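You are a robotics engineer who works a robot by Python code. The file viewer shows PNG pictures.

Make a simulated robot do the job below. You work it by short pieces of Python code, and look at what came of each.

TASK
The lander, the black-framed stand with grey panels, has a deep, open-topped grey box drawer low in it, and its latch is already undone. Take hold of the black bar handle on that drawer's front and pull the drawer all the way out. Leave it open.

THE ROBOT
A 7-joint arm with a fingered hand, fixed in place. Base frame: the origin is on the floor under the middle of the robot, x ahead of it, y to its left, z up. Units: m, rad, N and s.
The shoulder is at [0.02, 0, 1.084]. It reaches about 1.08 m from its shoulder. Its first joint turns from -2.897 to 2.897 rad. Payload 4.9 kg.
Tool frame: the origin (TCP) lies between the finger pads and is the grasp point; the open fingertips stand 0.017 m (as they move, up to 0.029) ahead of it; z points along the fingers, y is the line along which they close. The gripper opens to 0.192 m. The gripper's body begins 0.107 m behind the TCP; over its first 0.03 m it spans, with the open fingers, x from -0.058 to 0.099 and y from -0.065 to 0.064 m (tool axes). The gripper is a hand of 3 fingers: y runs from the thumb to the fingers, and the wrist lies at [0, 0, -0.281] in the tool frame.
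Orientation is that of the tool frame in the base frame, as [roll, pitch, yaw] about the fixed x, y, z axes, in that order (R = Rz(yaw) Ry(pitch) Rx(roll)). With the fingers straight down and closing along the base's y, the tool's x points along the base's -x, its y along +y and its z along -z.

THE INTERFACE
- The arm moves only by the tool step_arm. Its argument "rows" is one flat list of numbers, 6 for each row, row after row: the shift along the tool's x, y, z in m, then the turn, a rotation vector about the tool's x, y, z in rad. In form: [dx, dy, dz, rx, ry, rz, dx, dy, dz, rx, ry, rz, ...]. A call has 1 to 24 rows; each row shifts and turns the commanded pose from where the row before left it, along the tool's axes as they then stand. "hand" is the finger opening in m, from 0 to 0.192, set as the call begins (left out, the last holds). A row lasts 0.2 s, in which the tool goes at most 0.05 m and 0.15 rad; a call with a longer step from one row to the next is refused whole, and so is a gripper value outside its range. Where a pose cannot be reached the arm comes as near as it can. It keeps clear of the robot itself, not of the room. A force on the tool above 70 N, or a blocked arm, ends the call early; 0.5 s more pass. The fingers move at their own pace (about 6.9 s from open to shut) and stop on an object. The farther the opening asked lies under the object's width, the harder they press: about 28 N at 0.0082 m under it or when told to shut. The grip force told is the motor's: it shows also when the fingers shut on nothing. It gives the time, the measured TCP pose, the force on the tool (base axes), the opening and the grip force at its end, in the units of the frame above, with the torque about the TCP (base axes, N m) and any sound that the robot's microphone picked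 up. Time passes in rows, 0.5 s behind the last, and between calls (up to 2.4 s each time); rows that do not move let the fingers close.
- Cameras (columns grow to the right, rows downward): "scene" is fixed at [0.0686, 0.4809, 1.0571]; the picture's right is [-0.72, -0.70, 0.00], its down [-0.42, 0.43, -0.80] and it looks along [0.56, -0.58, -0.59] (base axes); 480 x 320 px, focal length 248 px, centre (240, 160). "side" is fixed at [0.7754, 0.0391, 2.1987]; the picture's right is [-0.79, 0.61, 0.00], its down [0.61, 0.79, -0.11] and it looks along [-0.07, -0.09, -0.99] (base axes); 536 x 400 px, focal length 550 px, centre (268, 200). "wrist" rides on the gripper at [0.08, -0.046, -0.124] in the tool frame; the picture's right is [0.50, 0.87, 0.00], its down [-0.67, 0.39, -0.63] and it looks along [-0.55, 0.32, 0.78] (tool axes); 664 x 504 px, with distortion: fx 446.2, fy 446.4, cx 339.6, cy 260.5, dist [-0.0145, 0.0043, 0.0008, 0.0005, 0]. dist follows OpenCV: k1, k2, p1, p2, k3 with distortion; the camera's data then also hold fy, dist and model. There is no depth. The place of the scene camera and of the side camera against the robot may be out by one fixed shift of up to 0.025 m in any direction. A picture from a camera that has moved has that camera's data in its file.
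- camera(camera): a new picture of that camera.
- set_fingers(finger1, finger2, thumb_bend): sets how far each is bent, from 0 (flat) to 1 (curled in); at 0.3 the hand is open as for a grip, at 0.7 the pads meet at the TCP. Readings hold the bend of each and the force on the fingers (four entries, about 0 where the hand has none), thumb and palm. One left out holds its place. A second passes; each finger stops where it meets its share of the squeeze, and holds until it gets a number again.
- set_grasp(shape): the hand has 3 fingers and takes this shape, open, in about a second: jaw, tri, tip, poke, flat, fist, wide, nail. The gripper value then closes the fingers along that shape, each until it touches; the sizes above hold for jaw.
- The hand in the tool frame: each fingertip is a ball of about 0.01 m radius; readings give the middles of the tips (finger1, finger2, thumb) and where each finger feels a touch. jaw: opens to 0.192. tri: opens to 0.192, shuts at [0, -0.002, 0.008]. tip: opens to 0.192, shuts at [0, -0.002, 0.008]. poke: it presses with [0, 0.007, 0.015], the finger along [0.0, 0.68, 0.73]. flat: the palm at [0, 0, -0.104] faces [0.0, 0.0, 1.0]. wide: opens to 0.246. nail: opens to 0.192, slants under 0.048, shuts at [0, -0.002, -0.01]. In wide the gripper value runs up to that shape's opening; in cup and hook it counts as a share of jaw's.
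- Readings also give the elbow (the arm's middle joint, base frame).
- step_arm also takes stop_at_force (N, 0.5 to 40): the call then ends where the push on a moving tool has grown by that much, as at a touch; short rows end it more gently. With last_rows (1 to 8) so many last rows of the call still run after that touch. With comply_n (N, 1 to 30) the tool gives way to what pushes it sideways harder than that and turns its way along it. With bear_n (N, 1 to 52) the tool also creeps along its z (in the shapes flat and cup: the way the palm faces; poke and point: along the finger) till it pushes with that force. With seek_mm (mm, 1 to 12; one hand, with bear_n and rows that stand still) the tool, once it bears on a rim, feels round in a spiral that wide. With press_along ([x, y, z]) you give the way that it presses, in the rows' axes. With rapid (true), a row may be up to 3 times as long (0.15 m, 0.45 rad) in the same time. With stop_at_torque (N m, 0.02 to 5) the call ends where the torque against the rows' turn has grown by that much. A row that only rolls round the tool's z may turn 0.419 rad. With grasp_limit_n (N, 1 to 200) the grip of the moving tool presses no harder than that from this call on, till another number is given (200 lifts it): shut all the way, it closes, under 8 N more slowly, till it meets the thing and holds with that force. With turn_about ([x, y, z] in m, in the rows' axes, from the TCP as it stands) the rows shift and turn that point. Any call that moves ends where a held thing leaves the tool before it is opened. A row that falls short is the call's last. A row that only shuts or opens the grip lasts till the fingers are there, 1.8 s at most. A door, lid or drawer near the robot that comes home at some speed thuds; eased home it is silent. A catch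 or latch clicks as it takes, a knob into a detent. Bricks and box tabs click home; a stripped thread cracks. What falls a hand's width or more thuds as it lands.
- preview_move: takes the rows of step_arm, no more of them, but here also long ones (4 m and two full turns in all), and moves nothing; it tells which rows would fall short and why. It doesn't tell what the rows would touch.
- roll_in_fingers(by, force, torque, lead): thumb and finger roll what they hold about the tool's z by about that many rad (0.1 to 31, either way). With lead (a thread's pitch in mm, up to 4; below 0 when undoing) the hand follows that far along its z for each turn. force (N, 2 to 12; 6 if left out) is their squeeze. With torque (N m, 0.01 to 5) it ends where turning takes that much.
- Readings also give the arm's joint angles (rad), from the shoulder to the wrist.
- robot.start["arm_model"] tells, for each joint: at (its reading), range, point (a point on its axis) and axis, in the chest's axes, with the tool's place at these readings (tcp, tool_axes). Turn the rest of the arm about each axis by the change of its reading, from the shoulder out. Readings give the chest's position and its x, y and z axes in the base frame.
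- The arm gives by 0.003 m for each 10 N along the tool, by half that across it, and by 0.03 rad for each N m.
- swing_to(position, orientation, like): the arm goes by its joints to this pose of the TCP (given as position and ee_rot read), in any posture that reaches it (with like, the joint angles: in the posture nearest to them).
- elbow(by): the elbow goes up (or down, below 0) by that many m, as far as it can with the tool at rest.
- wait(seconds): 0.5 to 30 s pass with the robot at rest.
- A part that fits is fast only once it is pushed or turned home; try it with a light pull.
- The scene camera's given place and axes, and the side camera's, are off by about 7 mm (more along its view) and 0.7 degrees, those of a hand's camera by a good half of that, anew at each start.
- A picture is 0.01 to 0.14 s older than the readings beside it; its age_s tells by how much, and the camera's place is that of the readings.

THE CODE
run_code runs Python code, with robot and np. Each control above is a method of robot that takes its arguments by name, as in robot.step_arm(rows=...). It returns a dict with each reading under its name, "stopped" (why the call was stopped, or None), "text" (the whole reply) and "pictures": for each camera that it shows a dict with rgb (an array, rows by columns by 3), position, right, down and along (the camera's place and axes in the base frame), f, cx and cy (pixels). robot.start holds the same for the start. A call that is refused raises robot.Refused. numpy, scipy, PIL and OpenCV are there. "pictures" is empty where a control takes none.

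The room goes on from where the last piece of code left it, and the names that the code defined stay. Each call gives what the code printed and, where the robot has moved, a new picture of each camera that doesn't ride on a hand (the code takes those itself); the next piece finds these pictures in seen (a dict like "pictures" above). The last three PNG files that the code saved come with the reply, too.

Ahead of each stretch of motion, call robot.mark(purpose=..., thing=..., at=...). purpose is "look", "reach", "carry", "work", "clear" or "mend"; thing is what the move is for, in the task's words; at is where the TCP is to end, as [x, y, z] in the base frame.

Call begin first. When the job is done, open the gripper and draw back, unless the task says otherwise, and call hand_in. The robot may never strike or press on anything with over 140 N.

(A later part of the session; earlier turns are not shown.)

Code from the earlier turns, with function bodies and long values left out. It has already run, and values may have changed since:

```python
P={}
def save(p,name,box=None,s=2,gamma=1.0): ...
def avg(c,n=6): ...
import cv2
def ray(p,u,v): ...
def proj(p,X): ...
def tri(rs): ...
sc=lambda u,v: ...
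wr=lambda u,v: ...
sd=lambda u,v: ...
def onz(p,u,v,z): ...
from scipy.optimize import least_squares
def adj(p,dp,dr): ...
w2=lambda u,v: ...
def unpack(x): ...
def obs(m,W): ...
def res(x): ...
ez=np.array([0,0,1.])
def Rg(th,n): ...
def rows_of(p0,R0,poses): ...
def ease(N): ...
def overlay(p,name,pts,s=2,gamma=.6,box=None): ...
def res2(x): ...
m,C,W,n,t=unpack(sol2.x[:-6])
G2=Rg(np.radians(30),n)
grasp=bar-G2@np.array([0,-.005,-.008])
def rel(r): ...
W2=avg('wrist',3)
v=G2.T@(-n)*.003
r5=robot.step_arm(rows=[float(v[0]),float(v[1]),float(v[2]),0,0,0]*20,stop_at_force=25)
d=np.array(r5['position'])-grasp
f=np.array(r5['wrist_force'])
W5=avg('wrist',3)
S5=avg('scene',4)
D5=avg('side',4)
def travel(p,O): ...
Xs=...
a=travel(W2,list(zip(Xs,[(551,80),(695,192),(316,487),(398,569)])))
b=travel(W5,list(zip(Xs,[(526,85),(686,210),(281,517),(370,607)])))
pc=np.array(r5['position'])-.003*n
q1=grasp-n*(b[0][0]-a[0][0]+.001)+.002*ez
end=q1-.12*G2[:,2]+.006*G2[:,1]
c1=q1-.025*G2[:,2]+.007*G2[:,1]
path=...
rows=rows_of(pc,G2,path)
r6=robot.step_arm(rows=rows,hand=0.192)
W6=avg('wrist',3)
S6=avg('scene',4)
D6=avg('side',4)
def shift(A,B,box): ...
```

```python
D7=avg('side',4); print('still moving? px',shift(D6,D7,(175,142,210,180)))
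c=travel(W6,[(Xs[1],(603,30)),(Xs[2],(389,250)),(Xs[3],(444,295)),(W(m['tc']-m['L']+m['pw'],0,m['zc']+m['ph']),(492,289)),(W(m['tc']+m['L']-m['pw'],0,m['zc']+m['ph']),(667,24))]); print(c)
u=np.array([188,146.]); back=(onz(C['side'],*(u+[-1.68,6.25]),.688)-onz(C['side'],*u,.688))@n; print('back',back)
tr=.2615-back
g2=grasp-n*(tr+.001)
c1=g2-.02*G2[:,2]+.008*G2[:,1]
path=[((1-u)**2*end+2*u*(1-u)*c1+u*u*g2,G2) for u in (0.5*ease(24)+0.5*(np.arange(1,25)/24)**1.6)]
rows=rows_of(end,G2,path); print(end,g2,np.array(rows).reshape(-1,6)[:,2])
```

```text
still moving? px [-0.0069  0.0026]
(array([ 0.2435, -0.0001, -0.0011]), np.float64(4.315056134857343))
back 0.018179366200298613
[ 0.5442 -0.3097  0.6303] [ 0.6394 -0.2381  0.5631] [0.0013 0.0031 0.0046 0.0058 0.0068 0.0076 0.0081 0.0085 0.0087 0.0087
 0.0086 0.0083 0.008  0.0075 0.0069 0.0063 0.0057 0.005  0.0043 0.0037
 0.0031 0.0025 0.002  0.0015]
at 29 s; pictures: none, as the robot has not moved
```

```python
robot.mark(purpose='mend',thing='black bar handle of the drawer, which slid back 18 mm',at=[float(v) for v in g2])
r7=robot.step_arm(rows=rows,hand=0.068)
print(r7['text'])
bar0=W(m['tc'],m['so']-.009,m['zc'])
def short(D):
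    sft=shift(D5,D,(175,138,210,175)); return (onz(C['side'],*(np.array([188,146.])+sft),.688)-onz(C['side'],188,146,.688))@n
W7=avg('wrist',3); D7=avg('side',4); print('short of stop',short(D7)); bar=bar0-n*(.2615-short(D7)); rel(r7)
save(W7,'wrist.png',s=1.5,gamma=.6)
```

```text
time_s: 34.7
position: [0.6383, -0.2382, 0.5643]
ee_rot: [2.095, -0.003, 2.215]
wrist_force: [0.5, -0.4, 0.1]
wrist_torque: [-0.01, -0.01, -0.01]
opening: 0.0683
grip_force: 0.0
shape: jaw
bend: [0.56, 0.56, 0.56]
finger forces: [0.0, 0.0, 0.0, 0.1, 0.0, 0.0]
fingertips: [[0.0377, 0.0226, 0.0084], [-0.0369, 0.0224, 0.0074], [0.0001, -0.0445, 0.0079]]
joint angles: [0.714, 1.307, 0.422, 0.784, 1.398, 1.033, -2.407]
elbow: [0.2804, -0.2249, 1.0605]
joints allow a turn about the tool's z of: [5.411, -0.698]
chest position: [-0.0014, 0.0008, 1.0835]
chest axes: [[1.0, 0.0, -0.0001], [0.0, 1.0, 0.0], [0.0001, 0.0, 1.0]]
short of stop 0.01798955092115125
tip t,n,z from bar [0.0383 0.0263 0.017 ]
tip t,n,z from bar [-0.0363  0.0253  0.0171]
tip t,n,z from bar [ 0.0009 -0.0078 -0.0409]
at 35 s; pictures: scene, side, wrist.png
```

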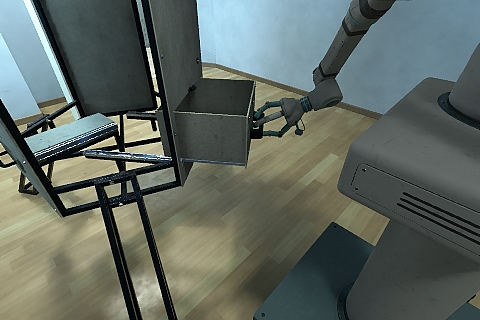

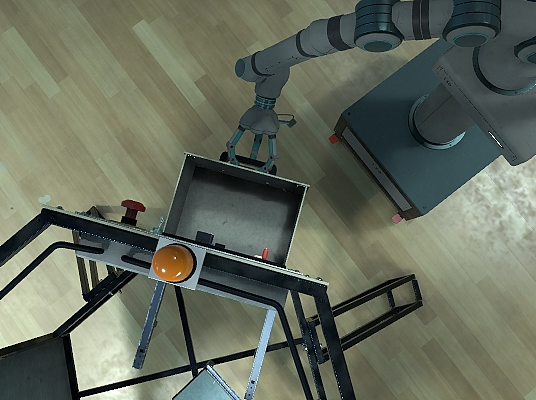

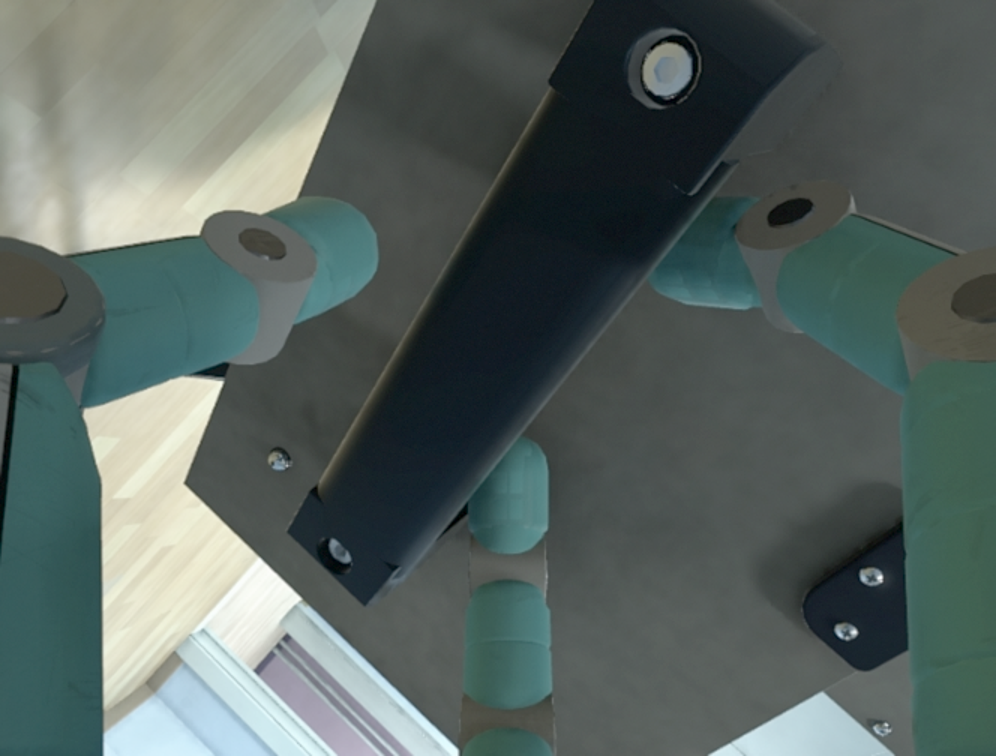

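```python
robot.mark(purpose='mend',thing='grey box drawer, pulled back out to its stop by the black bar handle',at=[float(v) for v in g2-.02*n])
r8=robot.step_arm(rows=[0]*6,hand=0.028)
print(r8['text'])
v=G2.T@(-n)*.003
r9=robot.step_arm(rows=[float(v[0]),float(v[1]),float(v[2]),0,0,0]*11,stop_at_force=15)
print(r9['text'])
W9=avg('wrist',3); D9=avg('side',4); S9=avg('scene',4); print('short of stop',short(D9)); bar=bar0-n*(.2615-short(D9)); rel(r9)
d=np.array(r9['position'])-grasp; f=np.array(r9['wrist_force']); print('moved t,n,z',d@t,d@n,d[2],'force',f@t,f@n,f[2])
save(W9,'wrist.png',s=1.5,gamma=.6); save(S9,'scene.png',box=(225,75,335,160),s=9,gamma=.6)
```

```text
time_s: 36.2
position: [0.6378, -0.2352, 0.5605]
ee_rot: [2.101, -0.008, 2.218]
wrist_force: [2.4, 1.5, -3.9]
mean force: [1.8, 0.79, -0.82]
wrist_torque: [-0.04, 0.03, -0.01]
opening: 0.0304
grip_force: 18.0
shape: jaw
bend: [0.73, 0.72, 0.63]
finger forces: [3.3, 3.2, 0.1, 0.0, 17.7, 0.0]
fingertips: [[0.0076, 0.0057, -0.0004], [-0.0074, 0.0054, -0.0004], [-0.0004, -0.0235, 0.0059]]
touch: [[0.0284, 0.0088, -0.0161], [-0.0293, 0.0104, -0.0165], [0.0, -0.021, -0.0037]]
joint angles: [0.71, 1.314, 0.422, 0.78, 1.396, 1.028, -2.405]
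elbow: [0.2854, -0.2292, 1.0621]
joints allow a turn about the tool's z of: [5.411, -0.698]
chest position: [-0.0013, 0.0007, 1.0834]
chest axes: [[1.0, 0.0, -0.0002], [0.0, 1.0, 0.0001], [0.0002, -0.0001, 1.0]]
time_s: 38.3
position: [0.629, -0.2433, 0.5631]
ee_rot: [2.093, -0.004, 2.219]
wrist_force: [2.9, 2.6, 0.9]
wrist_torque: [-0.03, 0.03, -0.01]
opening: 0.0298
grip_force: 8.8
shape: jaw
bend: [0.69, 0.69, 0.64]
finger forces: [3.0, 3.1, 0.0, 0.0, 8.4, 0.0]
fingertips: [[0.0122, 0.0095, 0.0033], [-0.0136, 0.0101, 0.0029], [-0.0003, -0.0266, 0.0082]]
touch: [[0.0219, 0.009, -0.0096], [-0.0231, 0.0081, -0.009], [0.0001, -0.0212, 0.0015]]
joint angles: [0.733, 1.309, 0.428, 0.782, 1.388, 1.047, -2.416]
elbow: [0.2786, -0.2321, 1.0628]
joints allow a turn about the tool's z of: [5.411, -0.698]
chest position: [-0.0013, 0.0008, 1.0835]
chest axes: [[1.0, 0.0, -0.0002], [0.0, 1.0, 0.0], [0.0002, 0.0, 1.0]]
stopped in row 8: the force on the tool changed by as much as was asked; the commanded pose now lies on the row's line, as far along as the tool got
short of stop -1.998355797814551e-05
tip t,n,z from bar [0.0143 0.0227 0.007 ]
tip t,n,z from bar [-0.0115  0.0228  0.0076]
tip t,n,z from bar [ 0.0019  0.009  -0.0268]
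moved t,n,z 0.0021360194671874648 -0.2557750190153905 2.4964863764243006e-05 force 0.33519455400578757 3.88041809744322 0.9
at 38 s; pictures: scene, side, wrist.png, scene.png
```

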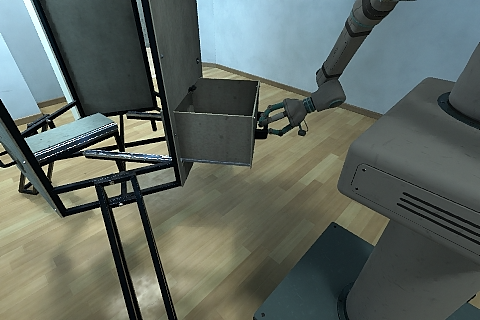

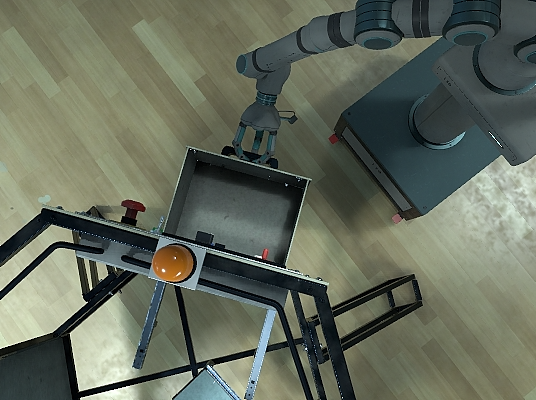

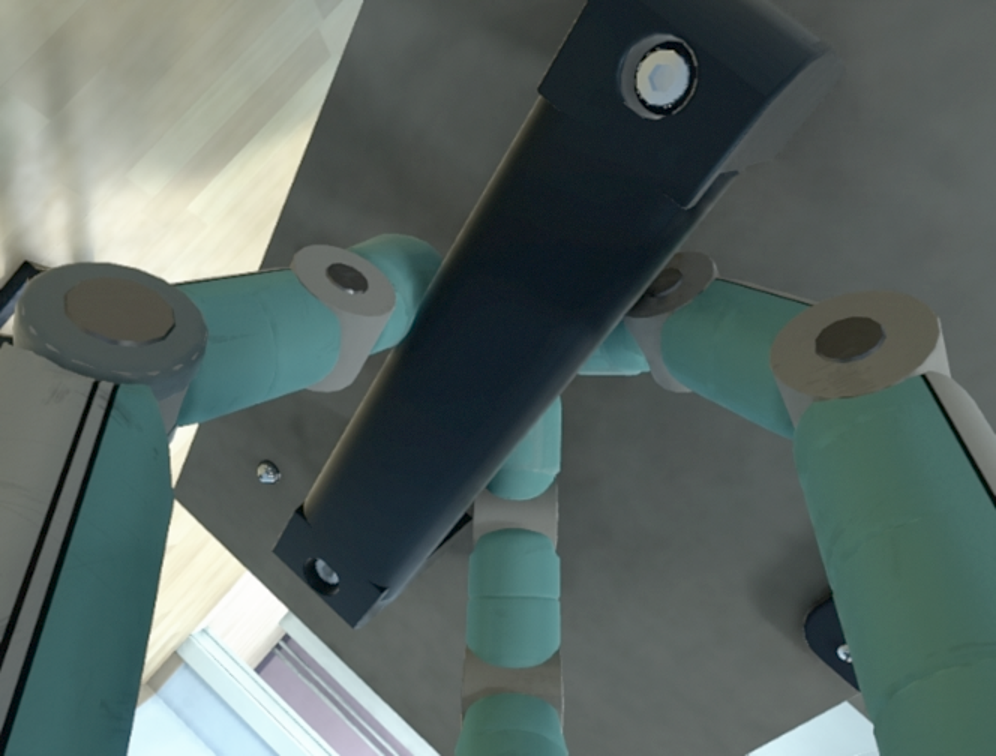

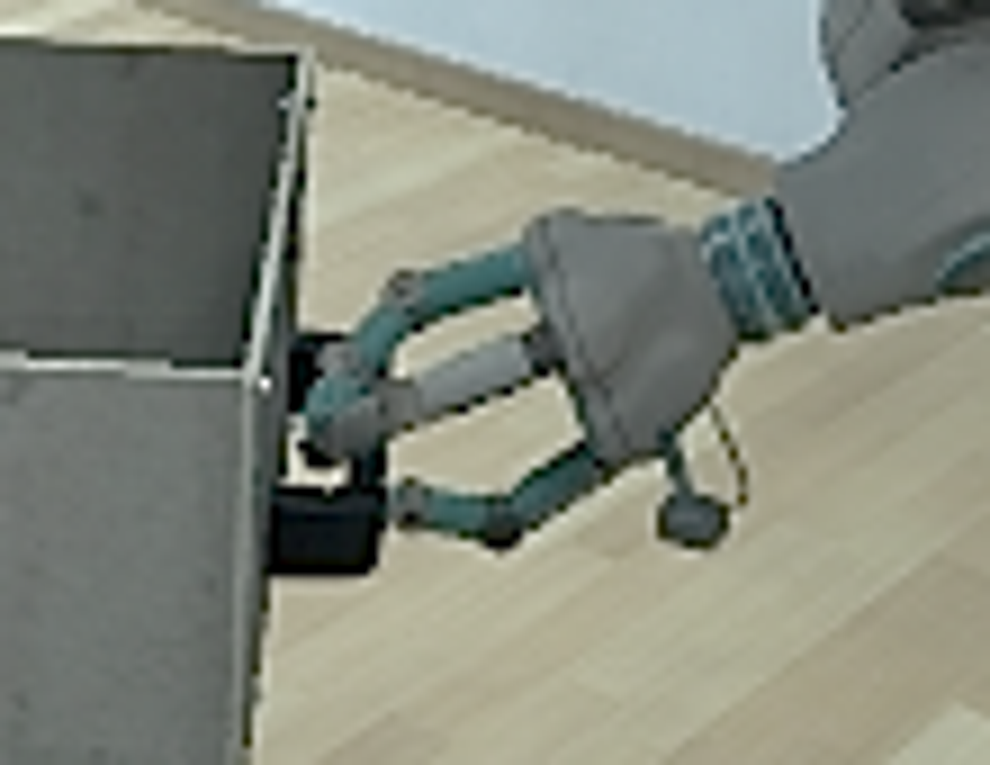

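```python
pc=np.array(r9['position'])-.001*n
offs=[(.005,.0005),(.007,.0015),(.009,.003),(.012,.006),(.017,.011),(.025,.016),(.036,.022),(.048,.029),(.058,.035)]
path=[(pc-a*n+b*ez,G2) for a,b in offs]
mid=path[-1][0]; end2=mid-.07*G2[:,2]
robot.mark(purpose='clear',thing='black bar handle of the drawer',at=[float(v) for v in end2])
r10=robot.step_arm(rows=rows_of(pc,G2,path),hand=0.058)
D10=avg('side',3); sh=short(D10); print(r10['stopped'],r10['opening'],r10['wrist_force'],'short of stop',sh); rel(r10)
if sh<.004 and not r10['stopped']:
    r11=robot.step_arm(rows=rows_of(mid,G2,[(mid+(end2-mid)*u,G2) for u in ease(7)]),hand=0.192)
    print(r11['text'])
D11=avg('side',4); S11=avg('scene',4); print('short of stop',short(D11))
print('lander shift px since start',shift(P['side'],D11,(30,190,150,260)),shift(P['side'],D11,(330,265,430,360)))
save(S11,'scene.png',box=(60,40,360,220),s=4.5,gamma=.6); save(D11,'side.png',box=(100,80,400,400),s=3.5,gamma=.6)
```

```text
None 0.0585 [0.3, 0.2, -0.2] short of stop -4.224689453696222e-05
tip t,n,z from bar [ 0.0354 -0.0279  0.0494]
tip t,n,z from bar [-0.0323 -0.0259  0.0508]
tip t,n,z from bar [ 0.0031 -0.0561 -0.0012]
time_s: 42.3
position: [0.5338, -0.3157, 0.6353]
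ee_rot: [2.092, -0.001, 2.216]
wrist_force: [0.1, 0.1, 0.0]
wrist_torque: [-0.02, -0.02, 0.0]
opening: 0.191
grip_force: 0.1
shape: jaw
bend: [0.3, 0.3, 0.29]
finger forces: [0.0, 0.0, 0.1, 0.0, 0.0, 0.0]
fingertips: [[0.092, 0.0529, 0.008], [-0.0916, 0.0533, 0.0067], [0.0004, -0.1057, 0.007]]
joint angles: [0.929, 1.068, 0.487, 0.976, 1.248, 1.154, -2.459]
elbow: [0.2239, -0.2721, 1.134]
joints allow a turn about the tool's z of: [5.411, -0.524]
chest position: [-0.0014, 0.0008, 1.0835]
chest axes: [[1.0, 0.0, -0.0001], [0.0, 1.0, 0.0], [0.0001, 0.0, 1.0]]
short of stop -5.915483102864555e-05
lander shift px since start [ 0.0251 -0.0131] [ 0.0731 -0.0046]
at 42 s; pictures: scene, side, scene.png, side.png
```

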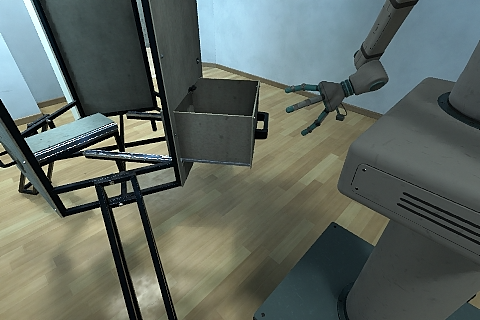

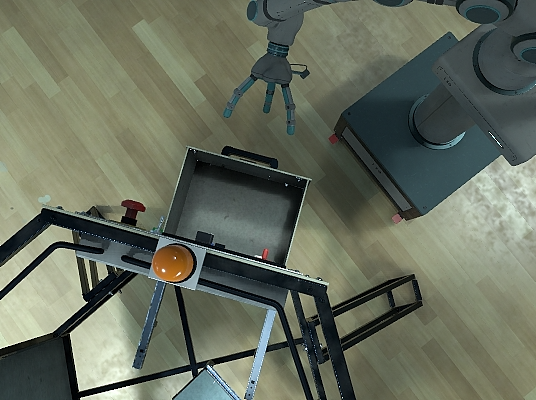

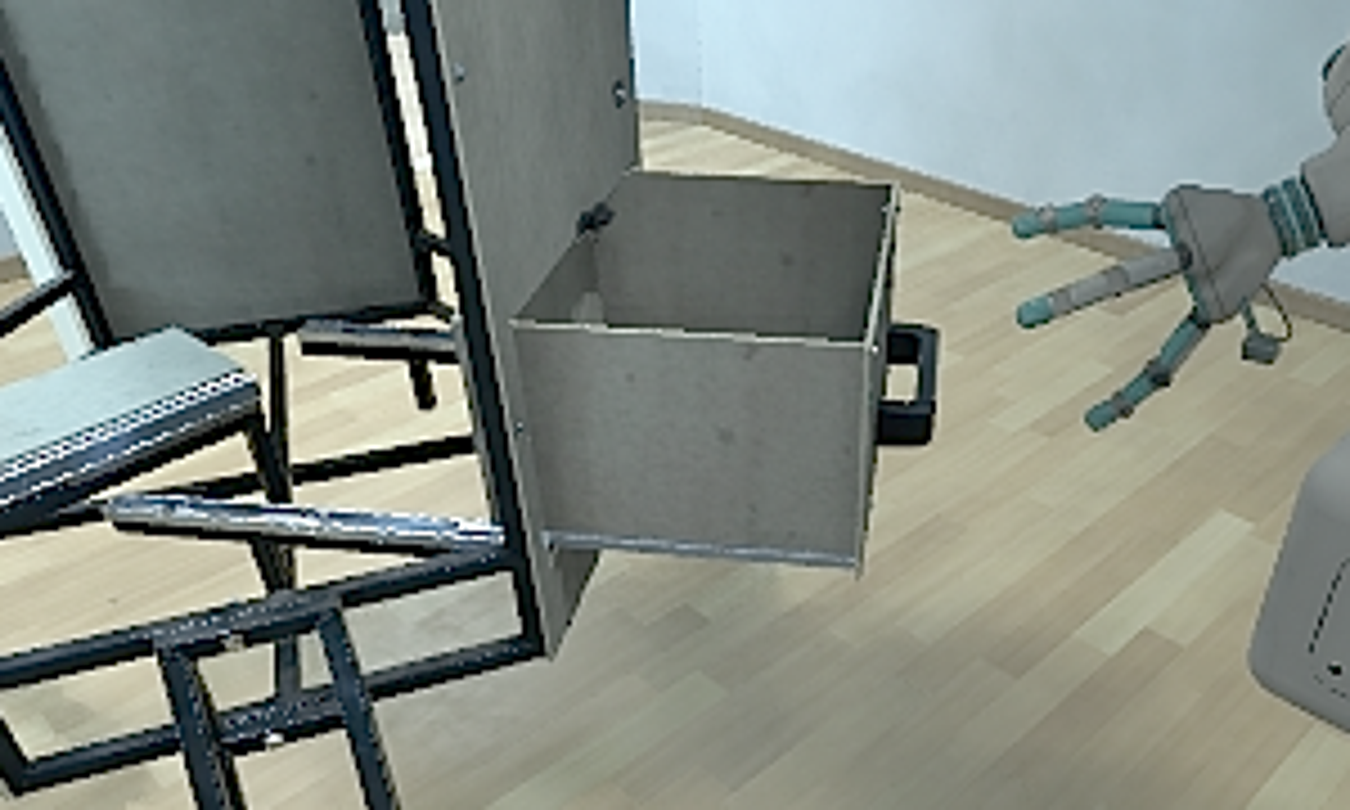

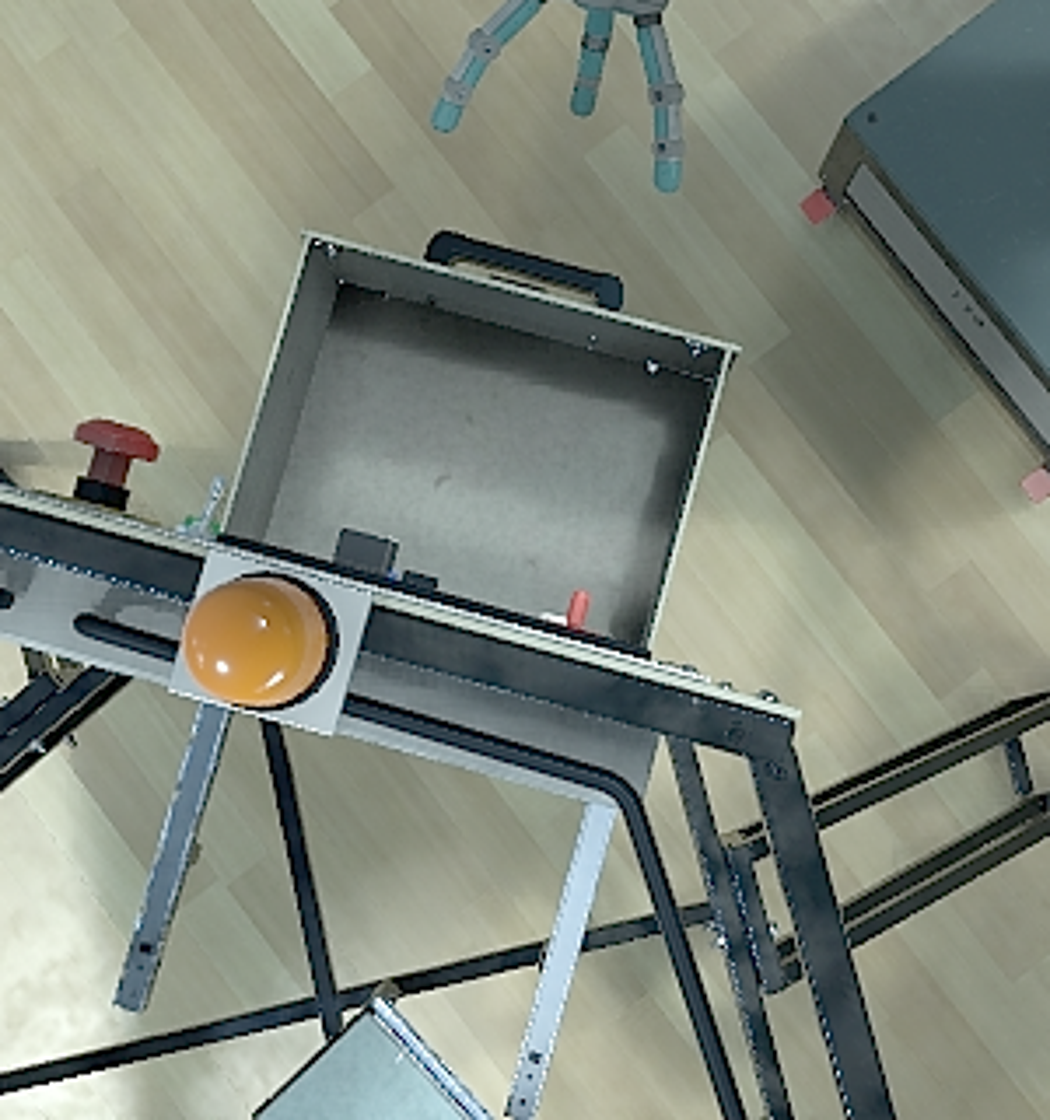

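Request:
hand_in()

```text
Handed in.
```

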